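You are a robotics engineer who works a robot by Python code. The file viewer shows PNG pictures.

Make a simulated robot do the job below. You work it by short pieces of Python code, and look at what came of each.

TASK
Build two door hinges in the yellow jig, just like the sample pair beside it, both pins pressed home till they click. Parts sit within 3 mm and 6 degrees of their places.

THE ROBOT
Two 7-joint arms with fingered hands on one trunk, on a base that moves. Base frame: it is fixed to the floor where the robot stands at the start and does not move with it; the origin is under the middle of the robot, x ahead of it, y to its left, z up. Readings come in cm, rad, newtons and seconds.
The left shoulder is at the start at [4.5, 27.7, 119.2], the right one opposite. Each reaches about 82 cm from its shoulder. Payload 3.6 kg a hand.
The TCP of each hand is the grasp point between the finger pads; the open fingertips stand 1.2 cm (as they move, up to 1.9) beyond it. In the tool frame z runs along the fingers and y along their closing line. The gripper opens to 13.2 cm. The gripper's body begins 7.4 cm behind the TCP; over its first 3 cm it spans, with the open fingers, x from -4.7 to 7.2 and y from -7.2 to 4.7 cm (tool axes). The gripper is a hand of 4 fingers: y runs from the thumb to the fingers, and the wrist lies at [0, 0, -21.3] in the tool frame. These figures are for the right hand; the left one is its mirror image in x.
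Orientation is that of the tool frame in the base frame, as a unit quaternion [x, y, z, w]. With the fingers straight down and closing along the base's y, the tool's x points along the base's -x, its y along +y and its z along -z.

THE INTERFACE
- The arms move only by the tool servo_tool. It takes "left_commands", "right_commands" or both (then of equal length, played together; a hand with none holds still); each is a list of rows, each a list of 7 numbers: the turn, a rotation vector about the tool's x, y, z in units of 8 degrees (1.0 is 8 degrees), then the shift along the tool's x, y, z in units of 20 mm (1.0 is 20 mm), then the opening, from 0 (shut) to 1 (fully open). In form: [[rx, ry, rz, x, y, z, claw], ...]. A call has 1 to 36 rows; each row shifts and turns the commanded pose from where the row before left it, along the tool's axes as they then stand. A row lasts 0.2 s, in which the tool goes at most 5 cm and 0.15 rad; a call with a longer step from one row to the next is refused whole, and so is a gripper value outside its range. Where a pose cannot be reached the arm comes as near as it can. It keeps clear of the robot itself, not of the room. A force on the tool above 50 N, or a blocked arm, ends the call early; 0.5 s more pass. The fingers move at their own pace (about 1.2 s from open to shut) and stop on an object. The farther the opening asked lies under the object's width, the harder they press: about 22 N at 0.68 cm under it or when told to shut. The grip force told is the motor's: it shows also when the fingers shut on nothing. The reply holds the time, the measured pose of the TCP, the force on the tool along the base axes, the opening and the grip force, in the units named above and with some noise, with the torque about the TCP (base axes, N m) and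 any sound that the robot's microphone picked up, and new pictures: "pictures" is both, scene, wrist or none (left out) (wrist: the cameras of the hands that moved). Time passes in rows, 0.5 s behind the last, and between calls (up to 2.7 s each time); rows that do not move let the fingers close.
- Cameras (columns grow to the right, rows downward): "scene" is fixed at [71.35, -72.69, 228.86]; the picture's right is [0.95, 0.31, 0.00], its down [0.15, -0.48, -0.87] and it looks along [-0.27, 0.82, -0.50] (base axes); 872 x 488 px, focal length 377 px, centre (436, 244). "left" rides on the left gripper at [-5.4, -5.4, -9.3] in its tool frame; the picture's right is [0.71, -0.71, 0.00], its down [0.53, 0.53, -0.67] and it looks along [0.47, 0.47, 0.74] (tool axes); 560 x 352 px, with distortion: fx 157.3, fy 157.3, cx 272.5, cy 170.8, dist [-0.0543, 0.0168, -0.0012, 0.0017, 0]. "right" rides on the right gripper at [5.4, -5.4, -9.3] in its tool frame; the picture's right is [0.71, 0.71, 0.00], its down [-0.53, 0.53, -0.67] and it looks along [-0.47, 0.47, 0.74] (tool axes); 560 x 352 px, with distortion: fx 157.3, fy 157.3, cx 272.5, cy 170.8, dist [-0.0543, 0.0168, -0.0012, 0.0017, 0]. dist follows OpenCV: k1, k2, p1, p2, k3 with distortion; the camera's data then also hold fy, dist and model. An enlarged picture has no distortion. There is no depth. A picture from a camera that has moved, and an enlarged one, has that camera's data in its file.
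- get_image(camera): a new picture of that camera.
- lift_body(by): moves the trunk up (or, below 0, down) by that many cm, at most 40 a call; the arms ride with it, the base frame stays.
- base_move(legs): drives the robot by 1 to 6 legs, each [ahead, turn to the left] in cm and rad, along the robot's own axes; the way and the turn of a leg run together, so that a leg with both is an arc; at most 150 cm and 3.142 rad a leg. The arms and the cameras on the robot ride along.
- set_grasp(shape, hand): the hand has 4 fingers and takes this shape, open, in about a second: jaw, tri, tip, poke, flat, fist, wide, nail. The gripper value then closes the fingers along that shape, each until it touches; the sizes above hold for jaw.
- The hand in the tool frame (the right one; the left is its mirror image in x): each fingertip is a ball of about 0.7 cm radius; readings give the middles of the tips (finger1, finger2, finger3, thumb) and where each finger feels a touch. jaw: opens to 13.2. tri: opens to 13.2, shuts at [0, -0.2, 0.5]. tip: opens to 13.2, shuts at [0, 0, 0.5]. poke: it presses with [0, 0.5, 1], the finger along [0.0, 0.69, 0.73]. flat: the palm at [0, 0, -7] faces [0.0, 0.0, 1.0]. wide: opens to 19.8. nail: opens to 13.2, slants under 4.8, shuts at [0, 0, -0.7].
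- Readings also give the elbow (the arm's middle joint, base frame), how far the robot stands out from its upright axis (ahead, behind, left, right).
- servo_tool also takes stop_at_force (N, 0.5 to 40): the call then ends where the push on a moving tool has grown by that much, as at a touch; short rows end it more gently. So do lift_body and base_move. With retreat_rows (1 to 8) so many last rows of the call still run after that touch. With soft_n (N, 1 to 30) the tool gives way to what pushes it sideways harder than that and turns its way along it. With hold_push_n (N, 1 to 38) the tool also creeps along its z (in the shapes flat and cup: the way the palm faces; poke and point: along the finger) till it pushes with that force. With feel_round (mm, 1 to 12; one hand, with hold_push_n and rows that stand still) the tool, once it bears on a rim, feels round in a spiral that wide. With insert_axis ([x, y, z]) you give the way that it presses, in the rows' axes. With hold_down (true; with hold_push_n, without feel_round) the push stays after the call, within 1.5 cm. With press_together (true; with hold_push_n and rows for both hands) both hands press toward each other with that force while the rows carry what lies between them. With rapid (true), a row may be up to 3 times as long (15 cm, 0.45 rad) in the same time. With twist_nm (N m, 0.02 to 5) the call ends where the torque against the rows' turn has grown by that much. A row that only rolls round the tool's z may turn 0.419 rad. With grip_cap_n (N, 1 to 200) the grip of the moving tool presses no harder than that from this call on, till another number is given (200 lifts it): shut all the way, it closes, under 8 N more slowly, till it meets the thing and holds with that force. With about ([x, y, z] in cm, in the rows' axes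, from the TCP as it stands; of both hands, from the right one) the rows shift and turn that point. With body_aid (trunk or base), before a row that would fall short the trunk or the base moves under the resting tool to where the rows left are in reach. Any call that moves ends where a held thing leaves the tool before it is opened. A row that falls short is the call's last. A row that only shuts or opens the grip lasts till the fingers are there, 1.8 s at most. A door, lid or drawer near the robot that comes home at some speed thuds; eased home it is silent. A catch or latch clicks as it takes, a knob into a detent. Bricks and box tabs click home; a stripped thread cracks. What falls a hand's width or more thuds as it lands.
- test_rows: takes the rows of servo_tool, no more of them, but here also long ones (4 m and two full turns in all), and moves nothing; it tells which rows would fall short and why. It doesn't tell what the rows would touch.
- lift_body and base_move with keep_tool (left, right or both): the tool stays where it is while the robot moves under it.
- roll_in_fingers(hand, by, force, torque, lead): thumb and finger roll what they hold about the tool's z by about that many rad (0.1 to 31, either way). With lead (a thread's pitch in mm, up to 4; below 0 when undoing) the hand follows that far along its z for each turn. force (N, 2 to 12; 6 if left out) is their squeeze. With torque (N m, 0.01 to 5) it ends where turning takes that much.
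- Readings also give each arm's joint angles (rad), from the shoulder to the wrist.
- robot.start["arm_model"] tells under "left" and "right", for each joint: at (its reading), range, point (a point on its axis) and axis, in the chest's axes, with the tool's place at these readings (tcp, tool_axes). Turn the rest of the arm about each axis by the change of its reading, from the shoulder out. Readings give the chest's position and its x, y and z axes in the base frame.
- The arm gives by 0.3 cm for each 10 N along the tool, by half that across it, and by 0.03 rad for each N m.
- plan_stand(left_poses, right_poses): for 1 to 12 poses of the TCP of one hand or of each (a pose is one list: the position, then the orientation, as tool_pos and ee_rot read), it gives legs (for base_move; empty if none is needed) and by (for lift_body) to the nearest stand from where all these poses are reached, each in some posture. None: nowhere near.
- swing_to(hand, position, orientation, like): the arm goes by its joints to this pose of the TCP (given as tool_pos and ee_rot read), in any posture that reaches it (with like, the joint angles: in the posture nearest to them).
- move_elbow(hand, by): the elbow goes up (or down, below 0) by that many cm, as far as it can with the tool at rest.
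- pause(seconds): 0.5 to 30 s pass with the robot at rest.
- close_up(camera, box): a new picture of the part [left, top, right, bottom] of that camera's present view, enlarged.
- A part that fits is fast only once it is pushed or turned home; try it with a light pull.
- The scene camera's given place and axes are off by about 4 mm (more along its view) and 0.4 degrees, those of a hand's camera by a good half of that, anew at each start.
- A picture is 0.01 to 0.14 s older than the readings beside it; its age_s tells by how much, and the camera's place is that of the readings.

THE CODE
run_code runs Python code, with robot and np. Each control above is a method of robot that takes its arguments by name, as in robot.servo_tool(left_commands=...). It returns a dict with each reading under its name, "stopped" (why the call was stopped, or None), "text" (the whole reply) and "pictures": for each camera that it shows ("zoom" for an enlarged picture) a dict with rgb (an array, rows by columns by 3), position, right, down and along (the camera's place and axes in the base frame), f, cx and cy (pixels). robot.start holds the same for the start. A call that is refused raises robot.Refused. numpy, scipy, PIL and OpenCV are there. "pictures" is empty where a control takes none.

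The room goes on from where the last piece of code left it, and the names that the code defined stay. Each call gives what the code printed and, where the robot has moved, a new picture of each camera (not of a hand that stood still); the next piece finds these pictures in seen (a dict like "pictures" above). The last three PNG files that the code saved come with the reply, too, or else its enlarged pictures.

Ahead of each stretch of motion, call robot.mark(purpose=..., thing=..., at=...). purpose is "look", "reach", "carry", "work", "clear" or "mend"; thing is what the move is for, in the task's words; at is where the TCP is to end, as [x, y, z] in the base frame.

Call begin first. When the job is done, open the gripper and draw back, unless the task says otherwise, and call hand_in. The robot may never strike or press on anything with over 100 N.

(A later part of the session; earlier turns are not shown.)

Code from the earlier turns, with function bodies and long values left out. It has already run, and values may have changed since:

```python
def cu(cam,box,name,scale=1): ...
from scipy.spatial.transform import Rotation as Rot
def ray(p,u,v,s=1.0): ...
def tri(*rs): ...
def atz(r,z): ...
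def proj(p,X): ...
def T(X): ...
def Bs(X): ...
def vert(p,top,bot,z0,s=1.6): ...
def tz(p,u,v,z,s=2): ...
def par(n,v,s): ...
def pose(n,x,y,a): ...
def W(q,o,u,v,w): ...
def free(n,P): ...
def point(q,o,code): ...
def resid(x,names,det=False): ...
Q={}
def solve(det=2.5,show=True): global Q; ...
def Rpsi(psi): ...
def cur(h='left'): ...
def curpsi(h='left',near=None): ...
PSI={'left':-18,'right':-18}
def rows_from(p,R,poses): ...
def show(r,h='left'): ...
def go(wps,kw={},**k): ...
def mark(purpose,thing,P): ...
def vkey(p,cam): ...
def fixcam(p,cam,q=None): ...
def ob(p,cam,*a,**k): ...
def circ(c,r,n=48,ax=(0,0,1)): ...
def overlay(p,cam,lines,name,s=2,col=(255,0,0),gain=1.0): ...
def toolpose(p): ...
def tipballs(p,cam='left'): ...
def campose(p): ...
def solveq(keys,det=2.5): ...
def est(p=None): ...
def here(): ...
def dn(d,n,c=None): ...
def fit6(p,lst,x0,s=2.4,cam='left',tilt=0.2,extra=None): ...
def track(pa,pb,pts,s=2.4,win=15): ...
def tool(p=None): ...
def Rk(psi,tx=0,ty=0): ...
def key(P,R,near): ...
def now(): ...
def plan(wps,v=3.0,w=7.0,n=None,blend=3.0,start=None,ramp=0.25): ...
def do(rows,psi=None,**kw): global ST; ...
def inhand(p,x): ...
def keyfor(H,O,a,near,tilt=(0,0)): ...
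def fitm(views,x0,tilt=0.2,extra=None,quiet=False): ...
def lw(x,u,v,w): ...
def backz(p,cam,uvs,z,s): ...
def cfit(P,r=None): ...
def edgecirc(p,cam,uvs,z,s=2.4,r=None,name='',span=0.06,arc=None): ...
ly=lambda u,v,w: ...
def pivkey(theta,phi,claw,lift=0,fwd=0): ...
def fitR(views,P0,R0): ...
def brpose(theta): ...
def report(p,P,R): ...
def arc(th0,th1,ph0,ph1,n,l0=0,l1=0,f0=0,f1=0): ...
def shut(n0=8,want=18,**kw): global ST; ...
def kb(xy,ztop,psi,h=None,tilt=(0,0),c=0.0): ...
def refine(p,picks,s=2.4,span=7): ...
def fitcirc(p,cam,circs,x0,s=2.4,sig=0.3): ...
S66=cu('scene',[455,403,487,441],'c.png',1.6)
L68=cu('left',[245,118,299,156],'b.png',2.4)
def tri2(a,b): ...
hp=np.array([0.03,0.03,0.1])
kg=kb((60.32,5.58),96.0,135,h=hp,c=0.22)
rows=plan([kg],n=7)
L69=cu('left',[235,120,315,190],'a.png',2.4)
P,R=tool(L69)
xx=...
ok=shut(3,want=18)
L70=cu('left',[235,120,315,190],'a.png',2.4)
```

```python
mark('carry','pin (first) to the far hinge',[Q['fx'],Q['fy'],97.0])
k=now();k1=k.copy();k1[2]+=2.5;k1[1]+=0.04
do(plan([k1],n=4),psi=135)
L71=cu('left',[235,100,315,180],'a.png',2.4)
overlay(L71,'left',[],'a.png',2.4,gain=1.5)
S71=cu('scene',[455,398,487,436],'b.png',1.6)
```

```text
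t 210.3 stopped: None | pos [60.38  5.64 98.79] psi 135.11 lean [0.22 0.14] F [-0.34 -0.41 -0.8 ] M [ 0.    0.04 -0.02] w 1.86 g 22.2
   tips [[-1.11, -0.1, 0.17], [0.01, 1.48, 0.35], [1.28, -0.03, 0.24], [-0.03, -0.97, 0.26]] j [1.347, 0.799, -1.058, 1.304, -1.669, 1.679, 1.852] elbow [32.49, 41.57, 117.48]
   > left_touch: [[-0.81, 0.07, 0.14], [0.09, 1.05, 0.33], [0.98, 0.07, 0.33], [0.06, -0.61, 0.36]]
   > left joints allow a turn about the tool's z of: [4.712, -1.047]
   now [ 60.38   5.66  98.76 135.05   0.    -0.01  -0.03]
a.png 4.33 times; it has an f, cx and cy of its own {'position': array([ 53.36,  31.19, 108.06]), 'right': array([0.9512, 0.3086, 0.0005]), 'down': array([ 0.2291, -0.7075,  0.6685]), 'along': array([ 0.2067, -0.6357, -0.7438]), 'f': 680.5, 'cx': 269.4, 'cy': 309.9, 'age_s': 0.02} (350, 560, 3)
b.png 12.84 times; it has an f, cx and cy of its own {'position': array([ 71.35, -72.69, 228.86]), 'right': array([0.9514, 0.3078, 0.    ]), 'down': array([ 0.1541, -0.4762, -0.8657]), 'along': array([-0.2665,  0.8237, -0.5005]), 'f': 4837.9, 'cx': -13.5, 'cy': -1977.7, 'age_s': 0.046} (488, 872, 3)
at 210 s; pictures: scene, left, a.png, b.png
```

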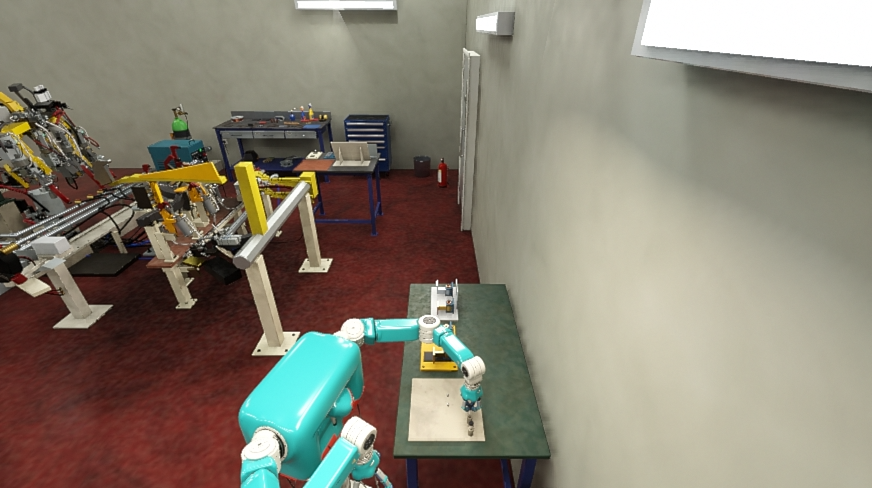

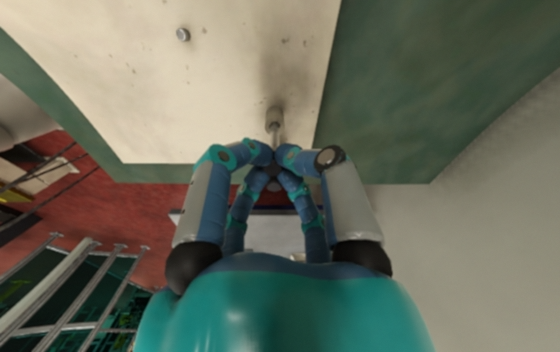

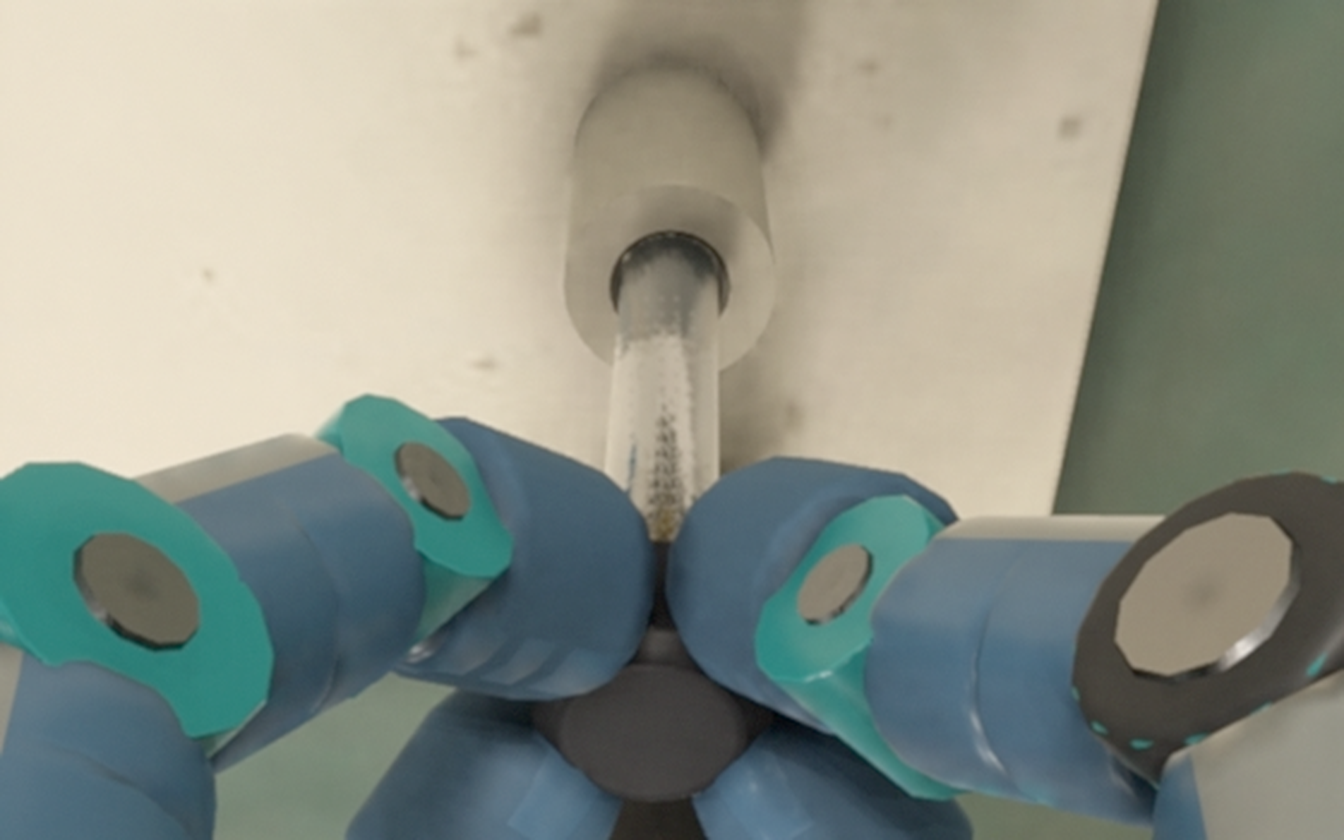

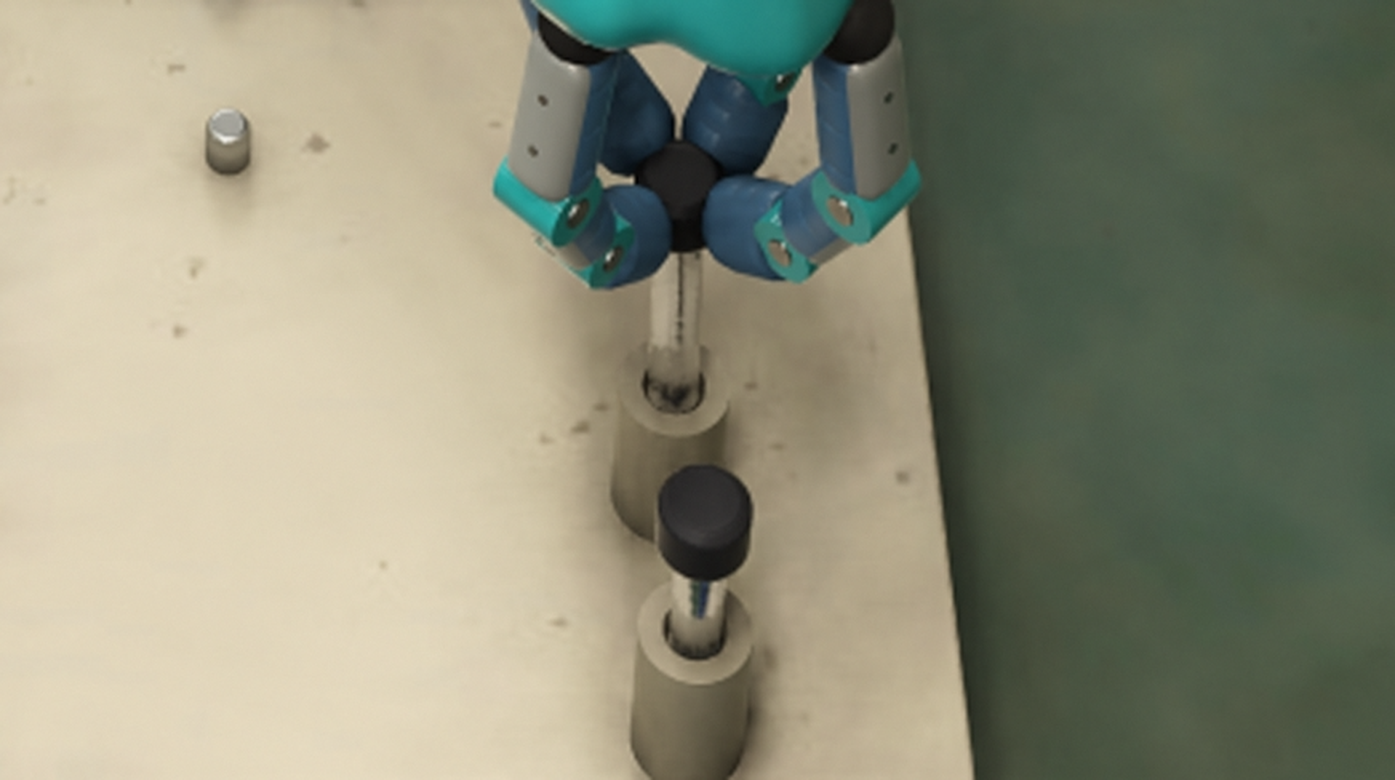

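```python
k0=now()
htip=np.array([0.06,0.03,7.3])
kh=kb((52.2,54.68),95.77+1.0,135,h=htip)
wps=[[k0[0],k0[1],106,135,0],[56,32,107,135,0],[kh[0],kh[1]-0.3,107,135,0],kh]
rows=plan(wps,v=3.0,blend=3.0)
t=robot.test_rows(left_commands=rows)['text'];print(len(rows),t)
assert 'every row is in reach' in t
do(rows,psi=135)
L72=cu('left',[240,95,310,150],'a.png',2.4)
overlay(L72,'left',[],'a.png',2.4,gain=1.5)
S72=cu('scene',[435,305,467,340],'b.png',1.6)
```

```text
24 every row is in reach
left fingertips at the last pose, as now bent (base frame): [[32.0, 68.7, 103.8], [32.3, 66.8, 103.6], [34.1, 67.6, 103.7], [33.4, 69.0, 103.7]]
t 215.5 stopped: None | pos [ 52.21  54.7  104.05] psi 135.11 lean [0.16 0.04] F [-0.32 -0.   -1.  ] M [ 0.01 -0.   -0.01] w 1.88 g 22.1
   tips [[-1.11, -0.1, 0.17], [0.05, 1.55, 0.32], [1.28, -0.03, 0.24], [-0.03, -0.97, 0.26]] j [0.852, 1.922, -1.033, 1.384, -1.204, 1.452, 0.826] elbow [5.6, 57.74, 127.53]
   > left_touch: [[-0.77, 0.13, 0.22], [0.17, 1.03, 0.39], [0.95, 0.14, 0.28], [0.1, -0.68, 0.39]]
   > left joints allow a turn about the tool's z of: [3.84, -2.094]
   now [ 52.25  54.79 103.96 135.1    0.     0.04  -0.25]
a.png 6.25 times; it has an f, cx and cy of its own {'position': array([ 30.46,  75.42, 113.27]), 'right': array([0.9509, 0.3095, 0.0043]), 'down': array([ 0.2276, -0.7087,  0.6678]), 'along': array([ 0.2097, -0.6341, -0.7443]), 'f': 982.6, 'cx': 264.7, 'cy': 479.6, 'age_s': 0.021} (350, 560, 3)
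b.png 13.94 times; it has an f, cx and cy of its own {'position': array([ 71.35, -72.69, 228.86]), 'right': array([0.9514, 0.3078, 0.    ]), 'down': array([ 0.1541, -0.4762, -0.8657]), 'along': array([-0.2665,  0.8237, -0.5005]), 'f': 5252.6, 'cx': 226.9, 'cy': -850.5, 'age_s': 0.048} (488, 872, 3)
at 215 s; pictures: scene, left, a.png, b.png
```

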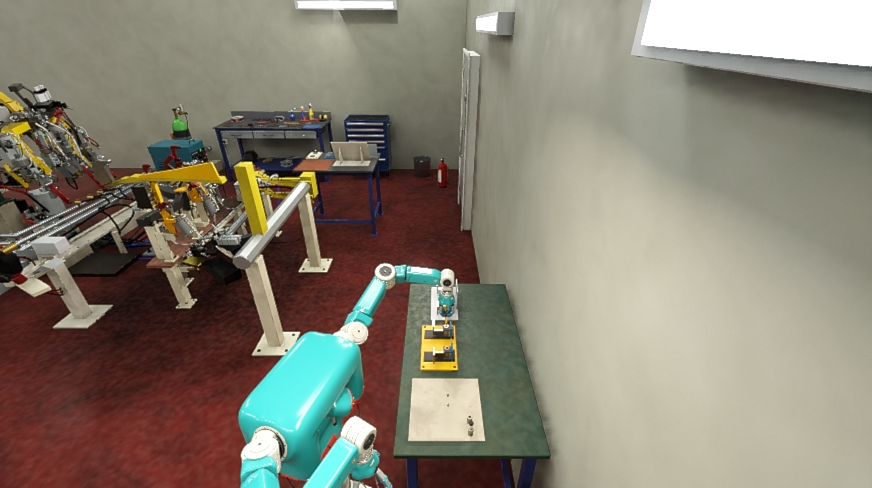

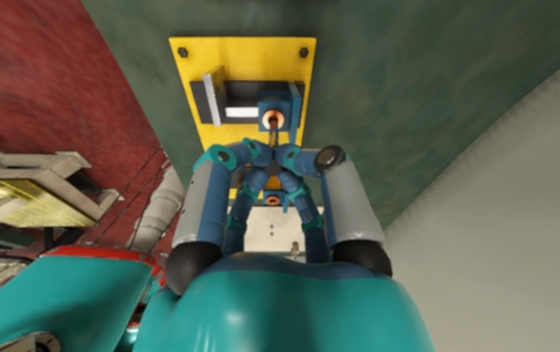

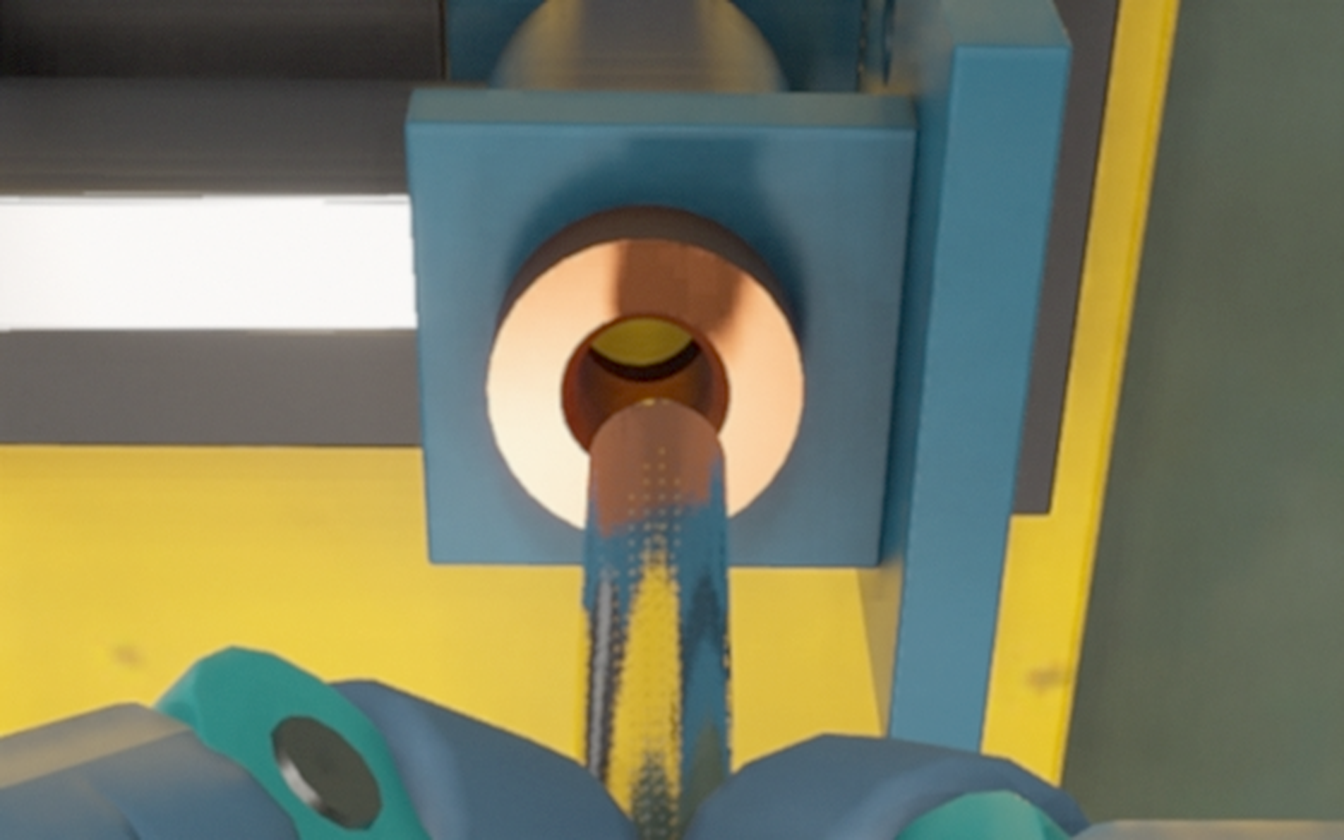

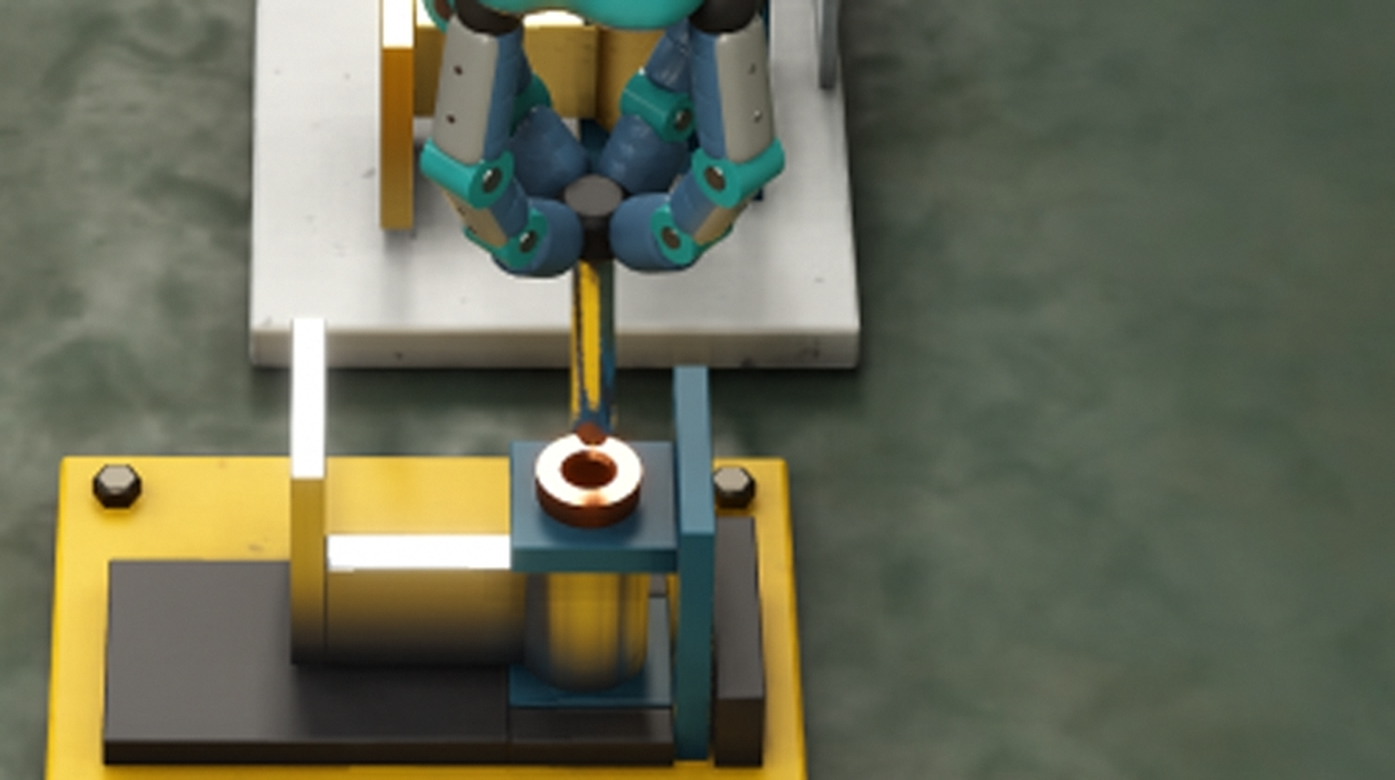

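```python
S73=cu('scene',[441,311,457,331],'a.png',1.6)
overlay(S73,'scene',[],'a.png',1.6,gain=1.3)
P,R=tool(L72)
x=fitm([(L72,'left',2.4,2,[('(-ef,ew,eh)',405,123),('(-ef,-ew,eh)',431,563),('(eb,ew,eh)',916,130),('(eb,-ew,eh)',880,568),('(eb,pw,ph)',955,45),('(eb+pt,pw,ph)',1071,46)])],[Q['fx'],Q['fy'],Q['fz'],0],tilt=0.002)
zb=x[2]+Q['eh']+0.745
cb=edgecirc(L72,'left',[(487,390),(505,320),(560,262),(645,238),(730,262),(785,320),(803,390),(785,460),(745,505),(540,500),(505,458)],zb,name='bush')
print(zb,cb[:2]-x[:2])
for dz in (6.8,7.0,7.2):
    edgecirc(L72,'left',[(590,450),(600,428),(625,407),(655,399),(690,407),(712,425),(722,448)],P[2]-dz,name='pin %.1f'%dz,span=0.04)
print('bush tri',tri2((L72,'left',645,391,2.4),(S72,'scene',588.5,468,1.6)))
print(P)
L74=cu('left',[250,150,300,185],'b.png',2.4)
overlay(L74,'left',[],'b.png',2.4,gain=1.8)
```

```text
a.png 16.00 times; it has an f, cx and cy of its own {'position': array([ 71.35, -72.69, 228.86]), 'right': array([0.9514, 0.3078, 0.    ]), 'down': array([ 0.1541, -0.4762, -0.8657]), 'along': array([-0.2665,  0.8237, -0.5005]), 'f': 6027.5, 'cx': 228.0, 'cy': -988.0, 'age_s': 0.048} (488, 872, 3)
origin [52.143 54.764 89.656] rx,ry,yaw [-0.02  0.03 -0.51] sd [0.01 0.02 0.04] [0.11 0.11 0.14] 
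  res [ 0.5 -0.  -1.2  0.4  2.1 -0.9  0.5 -0.3 -0.2  0.3 -1.5  0.4 -0.1  0.3]
bush picks [52.173 54.804  1.194] 0.004 edges [52.174 54.796  1.194] 0.002 54 / 55
95.89071884304603 [0.03101465 0.03209291]
pin 6.8 picks [52.243 54.864  0.485] 0.002 edges [52.246 54.851  0.491] 0.005 33 / 35
pin 7.0 picks [52.246 54.768  0.491] 0.002 edges [52.25  54.754  0.497] 0.005 33 / 35
pin 7.2 picks [52.249 54.672  0.498] 0.002 edges [52.253 54.658  0.503] 0.005 33 / 35
bush tri (array([52.20377517, 54.7701959 , 95.74      ]), [0.03, 0.03])
[ 52.24961966  54.79465654 103.96447961]
b.png 9.98 times; it has an f, cx and cy of its own {'position': array([ 30.46,  75.42, 113.27]), 'right': array([0.9509, 0.3095, 0.0043]), 'down': array([ 0.2276, -0.7087,  0.6678]), 'along': array([ 0.2097, -0.6341, -0.7443]), 'f': 1570.1, 'cx': 255.2, 'cy': 208.1, 'age_s': 0.021} (350, 560, 3)
at 215 s; pictures: a.png, b.png
```

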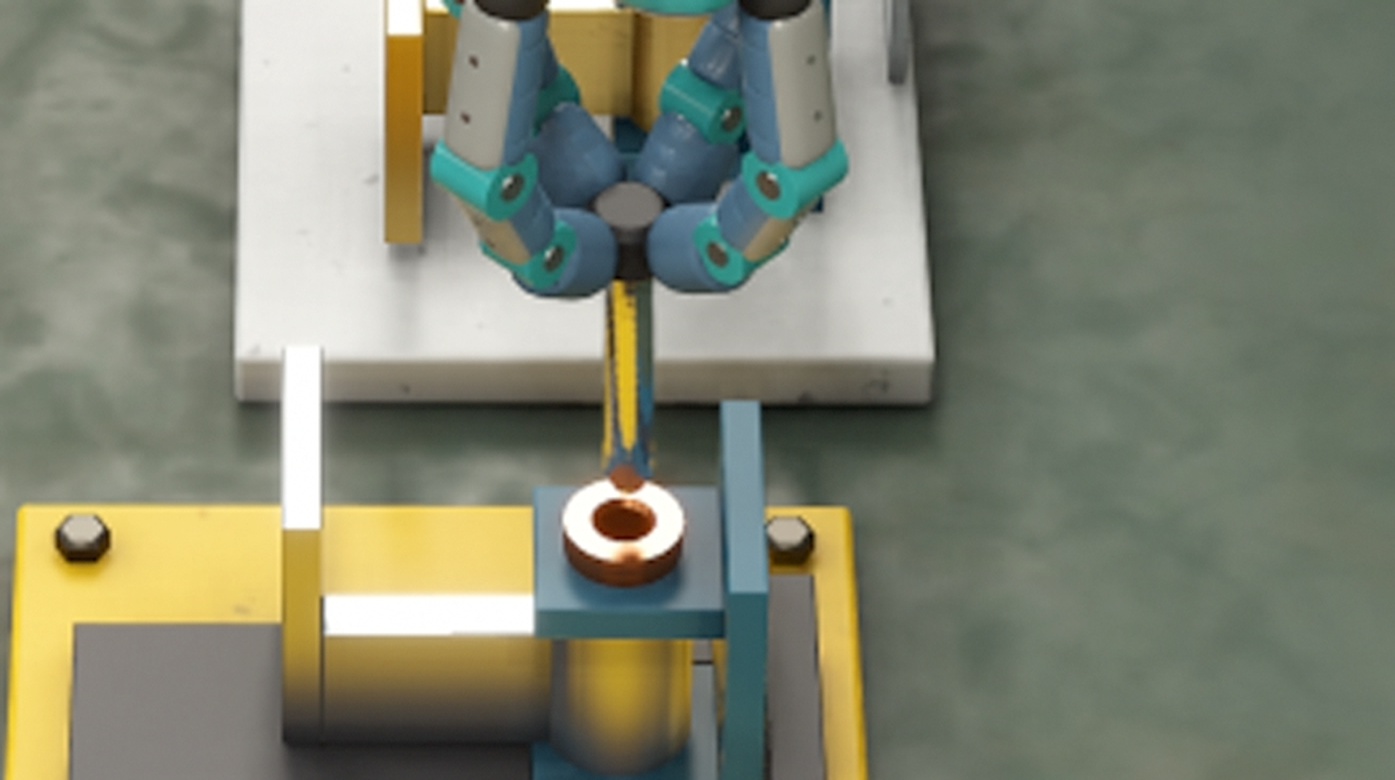

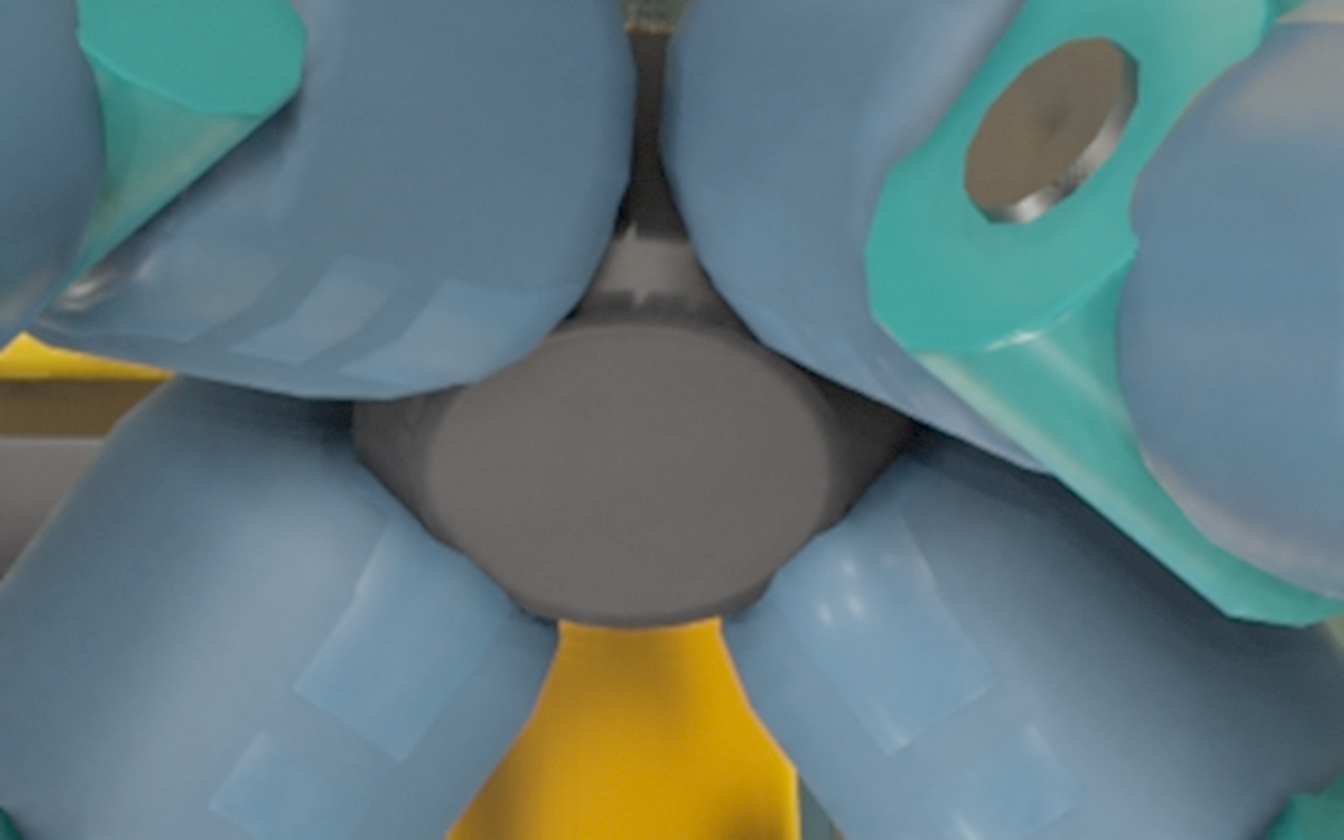

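```python
xx=fitcirc(L74,'left',[(0.645,0,refine(L74,[(428,475),(445,415),(490,370),(560,338),(630,326),(700,336),(770,370),(815,420),(830,475),(815,525)],span=8)),(0.645,0,refine(L74,[(560,605),(600,613),(640,615),(690,610)],span=5)),
 (0.893,-0.19,np.array([(356,410),(354,435),(915,425),(600,240),(660,238)],float)),(0.893,-1.13,np.array([(635,32),(660,32)],float))],P-[0,0,0.05],sig=0.02)
print('head in hand',R.inv().apply(xx[:3]-P),xx[:3])
hs=tri2((L74,'left',629,471,2.4),(S73,'scene',629,206,1.6));print('head tri',hs)
print('shoulder tri',tri2((L72,'left',656,463,2.4),(S73,'scene',628,468,1.6)), 'bush tri',tri2((L72,'left',645,391,2.4),(S73,'scene',624,519,1.6)))
```

```text
centre [ 52.113  54.527 104.071] rx,ry [ 4.2 -0.9] sd [0.   0.01 0.01] [0.1 0.2] rms 4.13
head in hand [ 0.09283611  0.28538105 -0.10714174] [ 52.11347654  54.52690065 104.07083784]
head tri (array([ 52.15228666,  54.51358542, 104.03      ]), [0.04, 0.04])
shoulder tri (array([52.26673823, 54.80237746, 97.03      ]), [0.03, 0.03]) bush tri (array([52.20069702, 54.76068143, 95.72      ]), [0.03, 0.03])
at 215 s; pictures: none, as the robot has not moved
```

```python
def upright(p,head,sh,bush,down):
    P,R=tool(p);head,sh,bush=map(np.array,(head,sh,bush));a=(head-sh)/np.linalg.norm(head-sh)
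    Rc=Rot.from_rotvec(np.cross(a,[0,0,1.]));R2=Rc*R
    P2=np.array([bush[0],bush[1],sh[2]-down])-R2.apply(R.inv().apply(sh-P))
    return key(P2,R2,PSI['left'])
k1=np.array(upright(L72,(52.14,54.52,104.04),(52.265,54.79,97.03),(52.2,54.77,95.72),0.55));k1[4]=0;print(k1,now())
k2=k1.copy();k2[2]-=5.4
rows=plan([k1],n=4)+plan([k2],n=13,start=k1,ramp=0.1)
do(rows,psi=135,stop_at_force=4)
L75=cu('left',[230,110,320,190],'a.png',2.4)
overlay(L75,'left',[],'a.png',2.4,gain=1.5)
S75=cu('scene',[435,312,467,343],'b.png',1.6)
```

```text
[ 52.30812559  55.04142937 103.40834039 135.10398095   0.          -2.16211198   0.77460643] [ 52.24961966  54.79465654 103.96447961 135.09962597   0.           0.04274377  -0.24610022]
t 218.7 stopped: stopped in row 13 (left hand): the force on the tool changed by as much as was asked; the commanded pose now lies on the row's line, as far along as the tool got | pos [ 52.26  55.02 100.32] psi 135.10 lean [-1.   -2.08] F [ 0.19 -0.06 -2.1 ] M [-0.01  0.   -0.02] w 1.88 g 21.5
   tips [[-1.11, -0.1, 0.17], [0.05, 1.55, 0.32], [1.28, -0.03, 0.24], [-0.03, -0.97, 0.26]] j [0.796, 1.88, -1.068, 1.347, -1.164, 1.384, 0.785] elbow [6.76, 57.98, 126.16]
   > left_touch: [[-0.77, 0.09, 0.29], [0.06, 1.01, 0.31], [1.04, 0.1, 0.37], [0.15, -0.65, 0.48]]
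   > left joints allow a turn about the tool's z of: [3.665, -2.094]
   > stopped in row 13 (left hand): the force on the tool changed by as much as was asked; the commanded pose now lies on the row's line, as far along as the tool got
   now [ 52.33  55.21 100.28 135.03   0.    -2.05   1.06]
a.png 4.33 times; it has an f, cx and cy of its own {'position': array([ 30.51,  76.22, 109.3 ]), 'right': array([ 0.9512,  0.308 , -0.0185]), 'down': array([ 0.2338, -0.6805,  0.6945]), 'along': array([ 0.2013, -0.6649, -0.7193]), 'f': 681.3, 'cx': 269.4, 'cy': 266.1, 'age_s': 0.022} (350, 560, 3)
b.png 15.74 times; it has an f, cx and cy of its own {'position': array([ 71.35, -72.69, 228.86]), 'right': array([0.9514, 0.3078, 0.    ]), 'down': array([ 0.1541, -0.4762, -0.8657]), 'along': array([-0.2665,  0.8237, -0.5005]), 'f': 5930.3, 'cx': 199.9, 'cy': -1070.5, 'age_s': 0.015} (488, 872, 3)
at 219 s; pictures: scene, left, a.png, b.png
```

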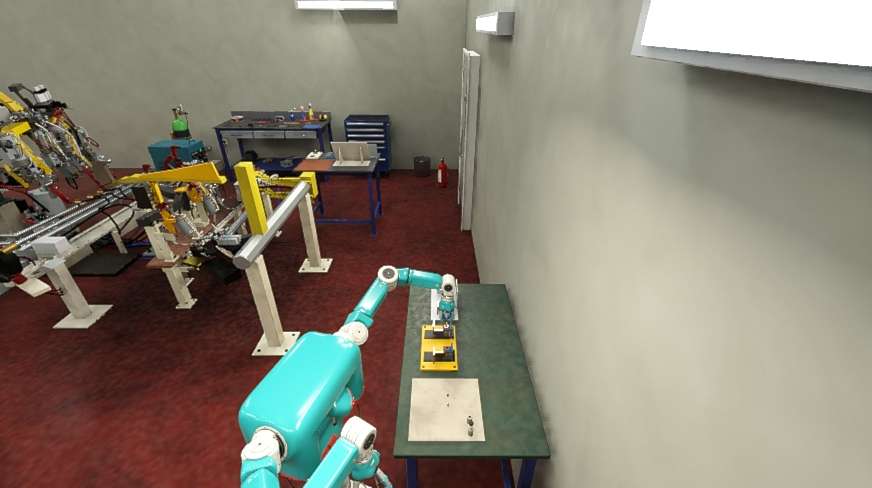

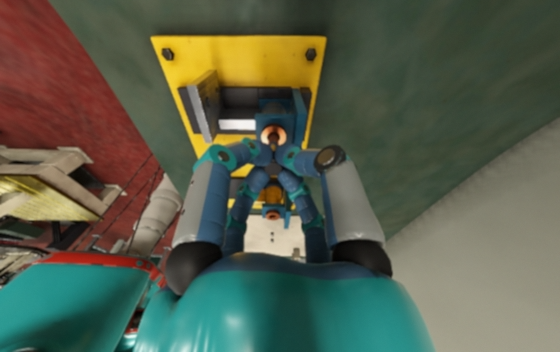

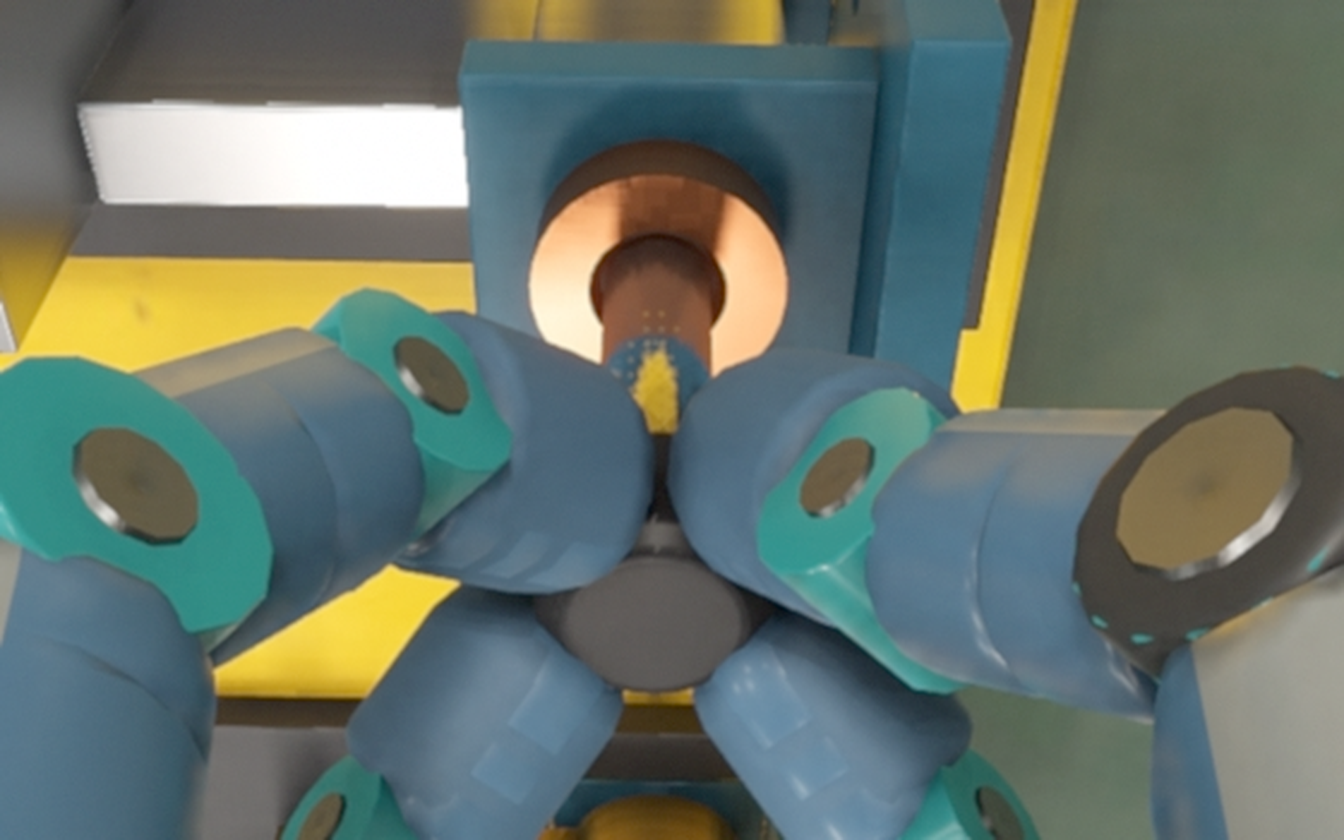

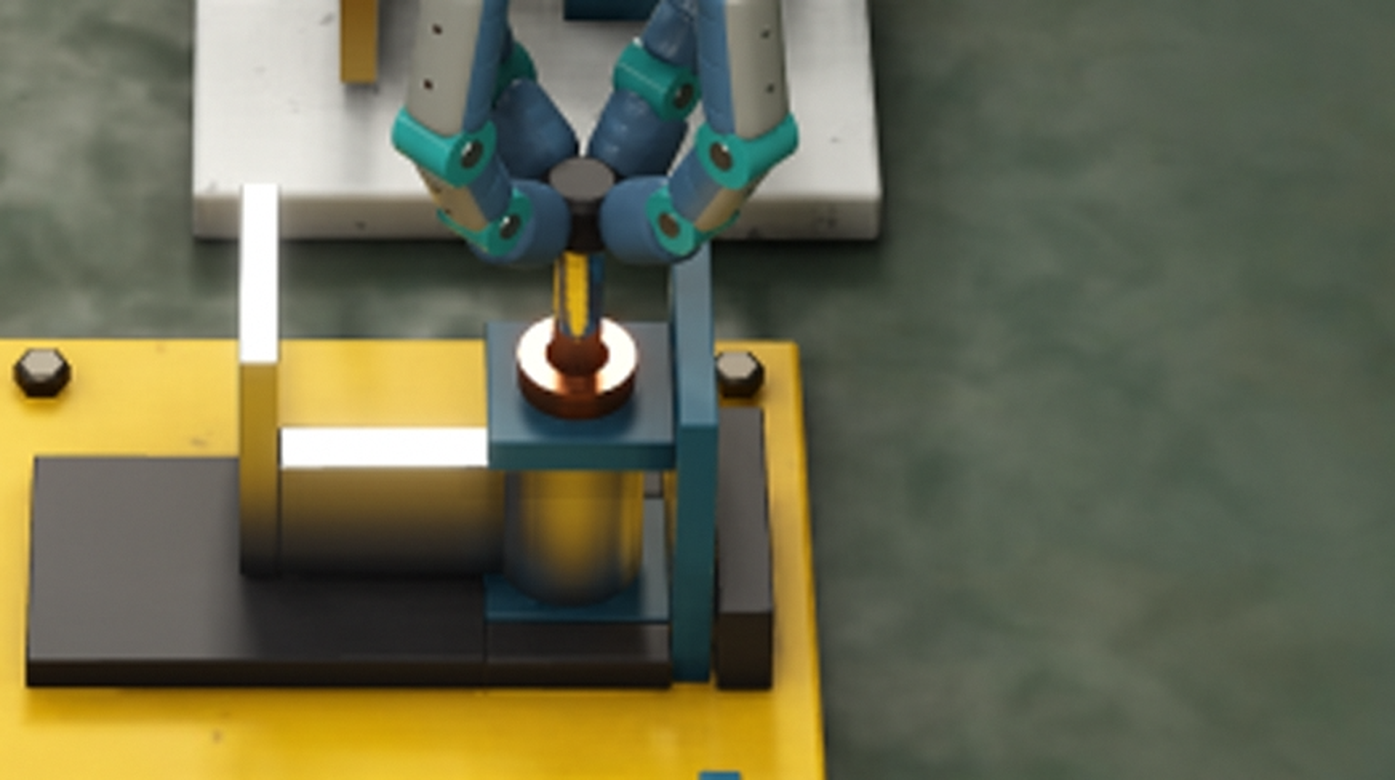

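```python
P,R=tool(L75)
x=fitm([(L75,'left',2.4,2,[('(-ef,ew,eh)',459,75),('(eb,ew,eh)',880,83),('(eb,pw,ph)',911,40),('(eb+pt,pw,ph)',1011,41),('(-ef,ew,eh-et)',467,41)]),],[Q['fx'],Q['fy'],Q['fz'],0],tilt=0.01)
xb=fitcirc(L75,'left',[(1.197,0,refine(L75,[(535,330),(529,285),(545,232),(590,192),(660,175),(730,193),(773,235),(788,288),(778,335)],span=5)),(1.197,-0.745,refine(L75,[(560,190),(600,156),(660,140),(720,155),(760,190)],span=5))],[52.2,54.8,95.75],sig=0.02)
print('bush rel',xb[:3]-x[:3]-[0,0,Q['eh']])
print('head',tri2((L75,'left',655,622,2.4),(S75,'scene',581,179,1.6)),'bush',tri2((L75,'left',658,286,2.4),(S75,'scene',577,355,1.6)))
print(P,P+R.apply([0.093,0.27,-0.08]))
```

```text
origin [52.076 54.895 89.652] rx,ry,yaw [-0.34  0.19 -0.51] sd [0.05 0.06 0.07] [0.44 0.45 0.34] 
  res [-0.1  0.1  1.1 -0.4  0.7  0.1 -1.4  0.3 -0.3 -0.2 -0.6  0.3]
centre [52.162 54.917 95.833] rx,ry [-2.   0.1] sd [0.   0.02 0.04] [0.5 0.6] rms 0.71
bush rel [0.0857468  0.0223649  0.69001601]
head (array([ 52.24714927,  54.87177683, 100.25      ]), [0.05, 0.05]) bush (array([52.22196405, 54.85890421, 95.59      ]), [0.06, 0.06])
[ 52.32534801  55.2052868  100.27944503] [ 52.20191786  54.95160775 100.37088318]
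at 219 s; pictures: none, as the robot has not moved
```

```python
mark('work','pin (first): press home',[52.25,55.05,96.85])
k=now();k1=k.copy();k1[0]-=0.07;k1[1]-=0.03;k1[2]-=0.4;k2=k1.copy();k2[2]-=2.5
rows=plan([k1],n=2)+plan([k2],n=9,start=k1,ramp=0.1)
do(rows,psi=135,stop_at_force=8)
L76=cu('left',[230,110,320,190],'a.png',2.4)
overlay(L76,'left',[],'a.png',2.4,gain=1.5)
S76=cu('scene',[435,312,467,343],'b.png',1.6)
```

```text
t 220.4 stopped: stopped in row 6 (left hand): the force on the tool changed by as much as was asked; the commanded pose now lies on the row's line, as far along as the tool got | pos [52.31 54.89 99.77] psi 135.10 lean [-1.04 -1.92] F [-0.47 -0.16  1.  ] M [ 0.03 -0.03  0.02] w 1.89 g 21.8
   tips [[-1.11, -0.1, 0.17], [0.05, 1.55, 0.32], [1.28, -0.03, 0.24], [-0.03, -0.97, 0.26]] j [0.784, 1.874, -1.073, 1.351, -1.162, 1.365, 0.785] elbow [6.91, 58.41, 126.45]
   > left_touch: [[-0.82, 0.16, 0.18], [0.06, 1.11, 0.32], [1.02, 0.1, 0.29], [0.08, -0.7, 0.42]]
   > left joints allow a turn about the tool's z of: [3.665, -2.094]
   > stopped in row 6 (left hand): the force on the tool changed by as much as was asked; the commanded pose now lies on the row's line, as far along as the tool got
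   now [ 52.29  54.98  99.76 135.     0.    -2.05   1.  ]
a.png 4.33 times; it has an f, cx and cy of its own {'position': array([ 30.54,  75.99, 108.78]), 'right': array([ 0.9515,  0.3074, -0.0174]), 'down': array([ 0.2327, -0.6809,  0.6945]), 'along': array([ 0.2017, -0.6648, -0.7193]), 'f': 681.3, 'cx': 269.4, 'cy': 266.1, 'age_s': 0.026} (350, 560, 3)
b.png 15.74 times; it has an f, cx and cy of its own {'position': array([ 71.35, -72.69, 228.86]), 'right': array([0.9514, 0.3078, 0.    ]), 'down': array([ 0.1541, -0.4762, -0.8657]), 'along': array([-0.2665,  0.8237, -0.5005]), 'f': 5930.3, 'cx': 199.9, 'cy': -1070.5, 'age_s': 0.019} (488, 872, 3)
at 220 s; pictures: scene, left, a.png, b.png
```

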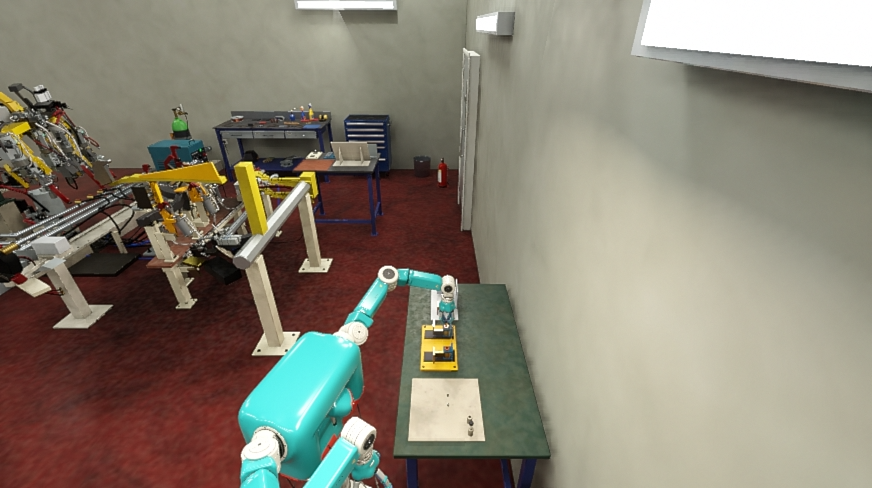

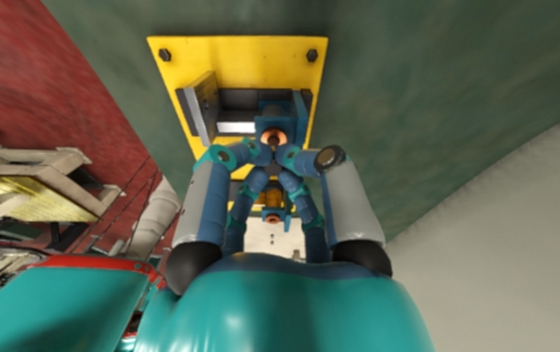

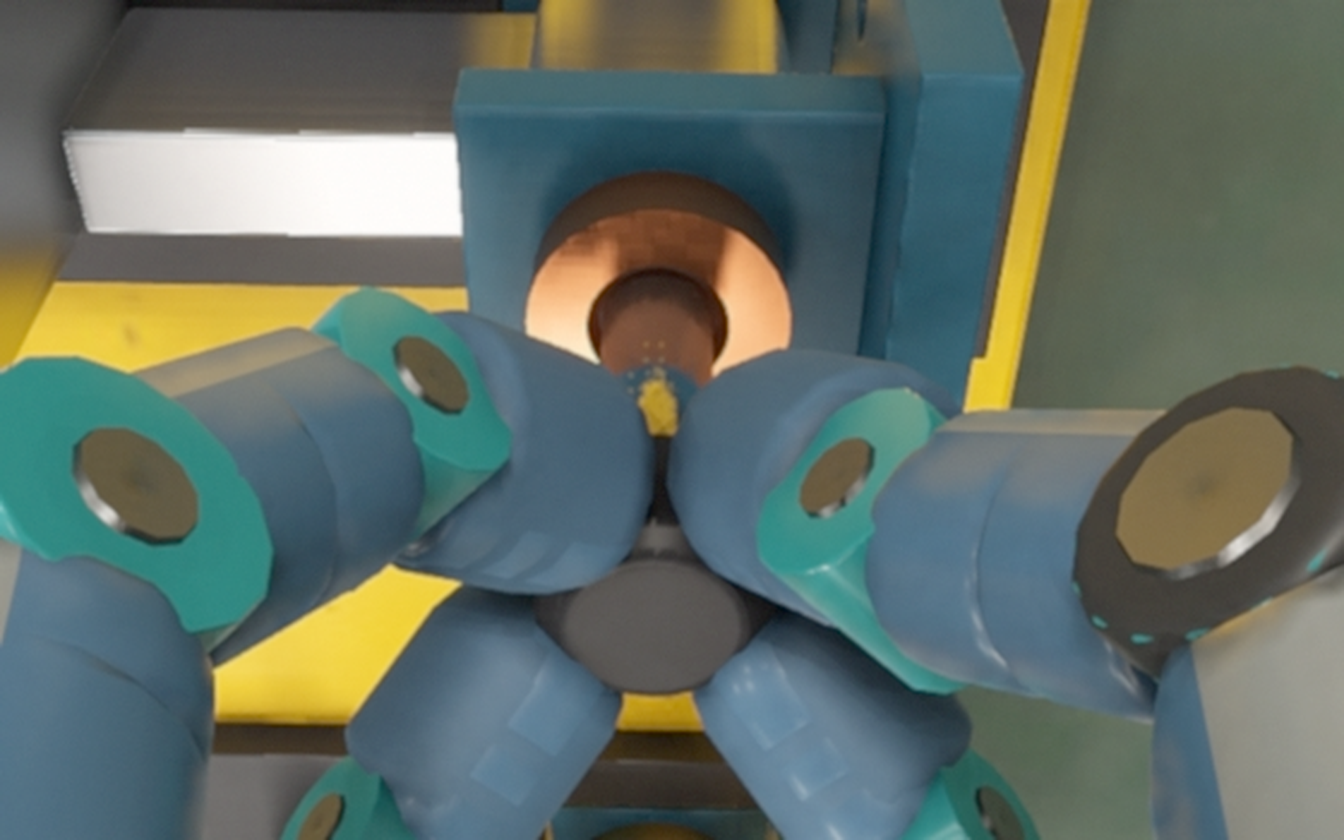

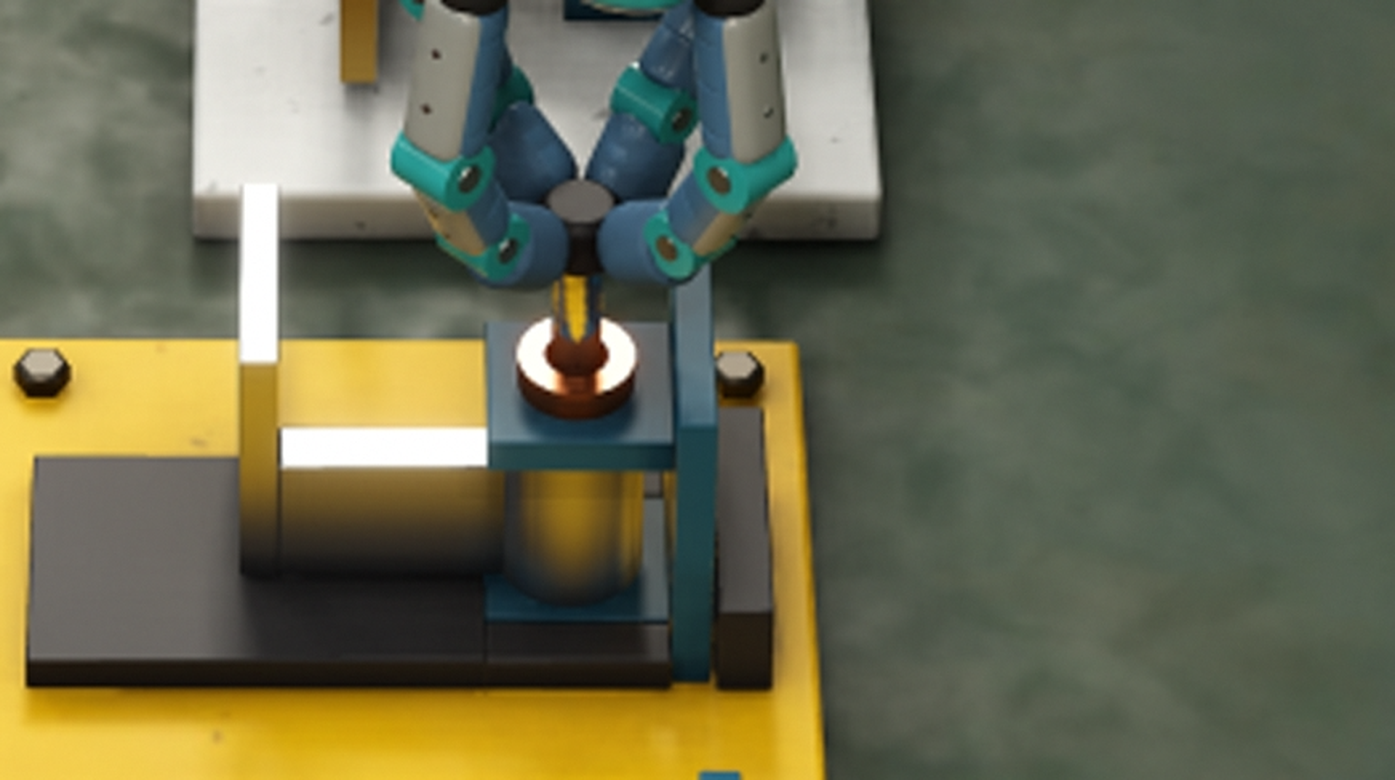

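```python
def vdn(d,n,dx=0,dy=0,still=0,c=0.0):
    P,R=tool();v=R.inv().apply([dx,dy,-d])/2/n
    return [[0,0,0,*v,c] for _ in range(n)]+[[0,0,0,0,0,0,c] for _ in range(still)]
do(vdn(0.45,3,still=2),psi=135)
```

```text
t 221.9 stopped: None | pos [52.28 54.87 99.55] psi 135.10 lean [-0.78 -1.94] F [0.82 0.26 8.2 ] M [ 0.01 -0.01 -0.01] w 1.93 g 22.2
   tips [[-1.11, -0.1, 0.17], [0.05, 1.55, 0.32], [1.31, 0.1, 0.18], [-0.03, -0.97, 0.26]] j [0.778, 1.878, -1.073, 1.356, -1.159, 1.356, 0.787] elbow [6.72, 57.69, 126.38]
   > left_mean force: [0.26, 0.07, 8.01]
   > left_touch: [[-0.83, 0.09, 0.2], [0.04, 1.16, 0.34], [1.02, 0.14, 0.2], [0.14, -0.69, 0.29]]
   > right_mean force: [-0.19, -0.03, -0.28]
   > left joints allow a turn about the tool's z of: [3.665, -2.094]
   now [ 52.46  55.02  99.69 135.15   0.    -2.03   0.72]
at 222 s; pictures: scene
```

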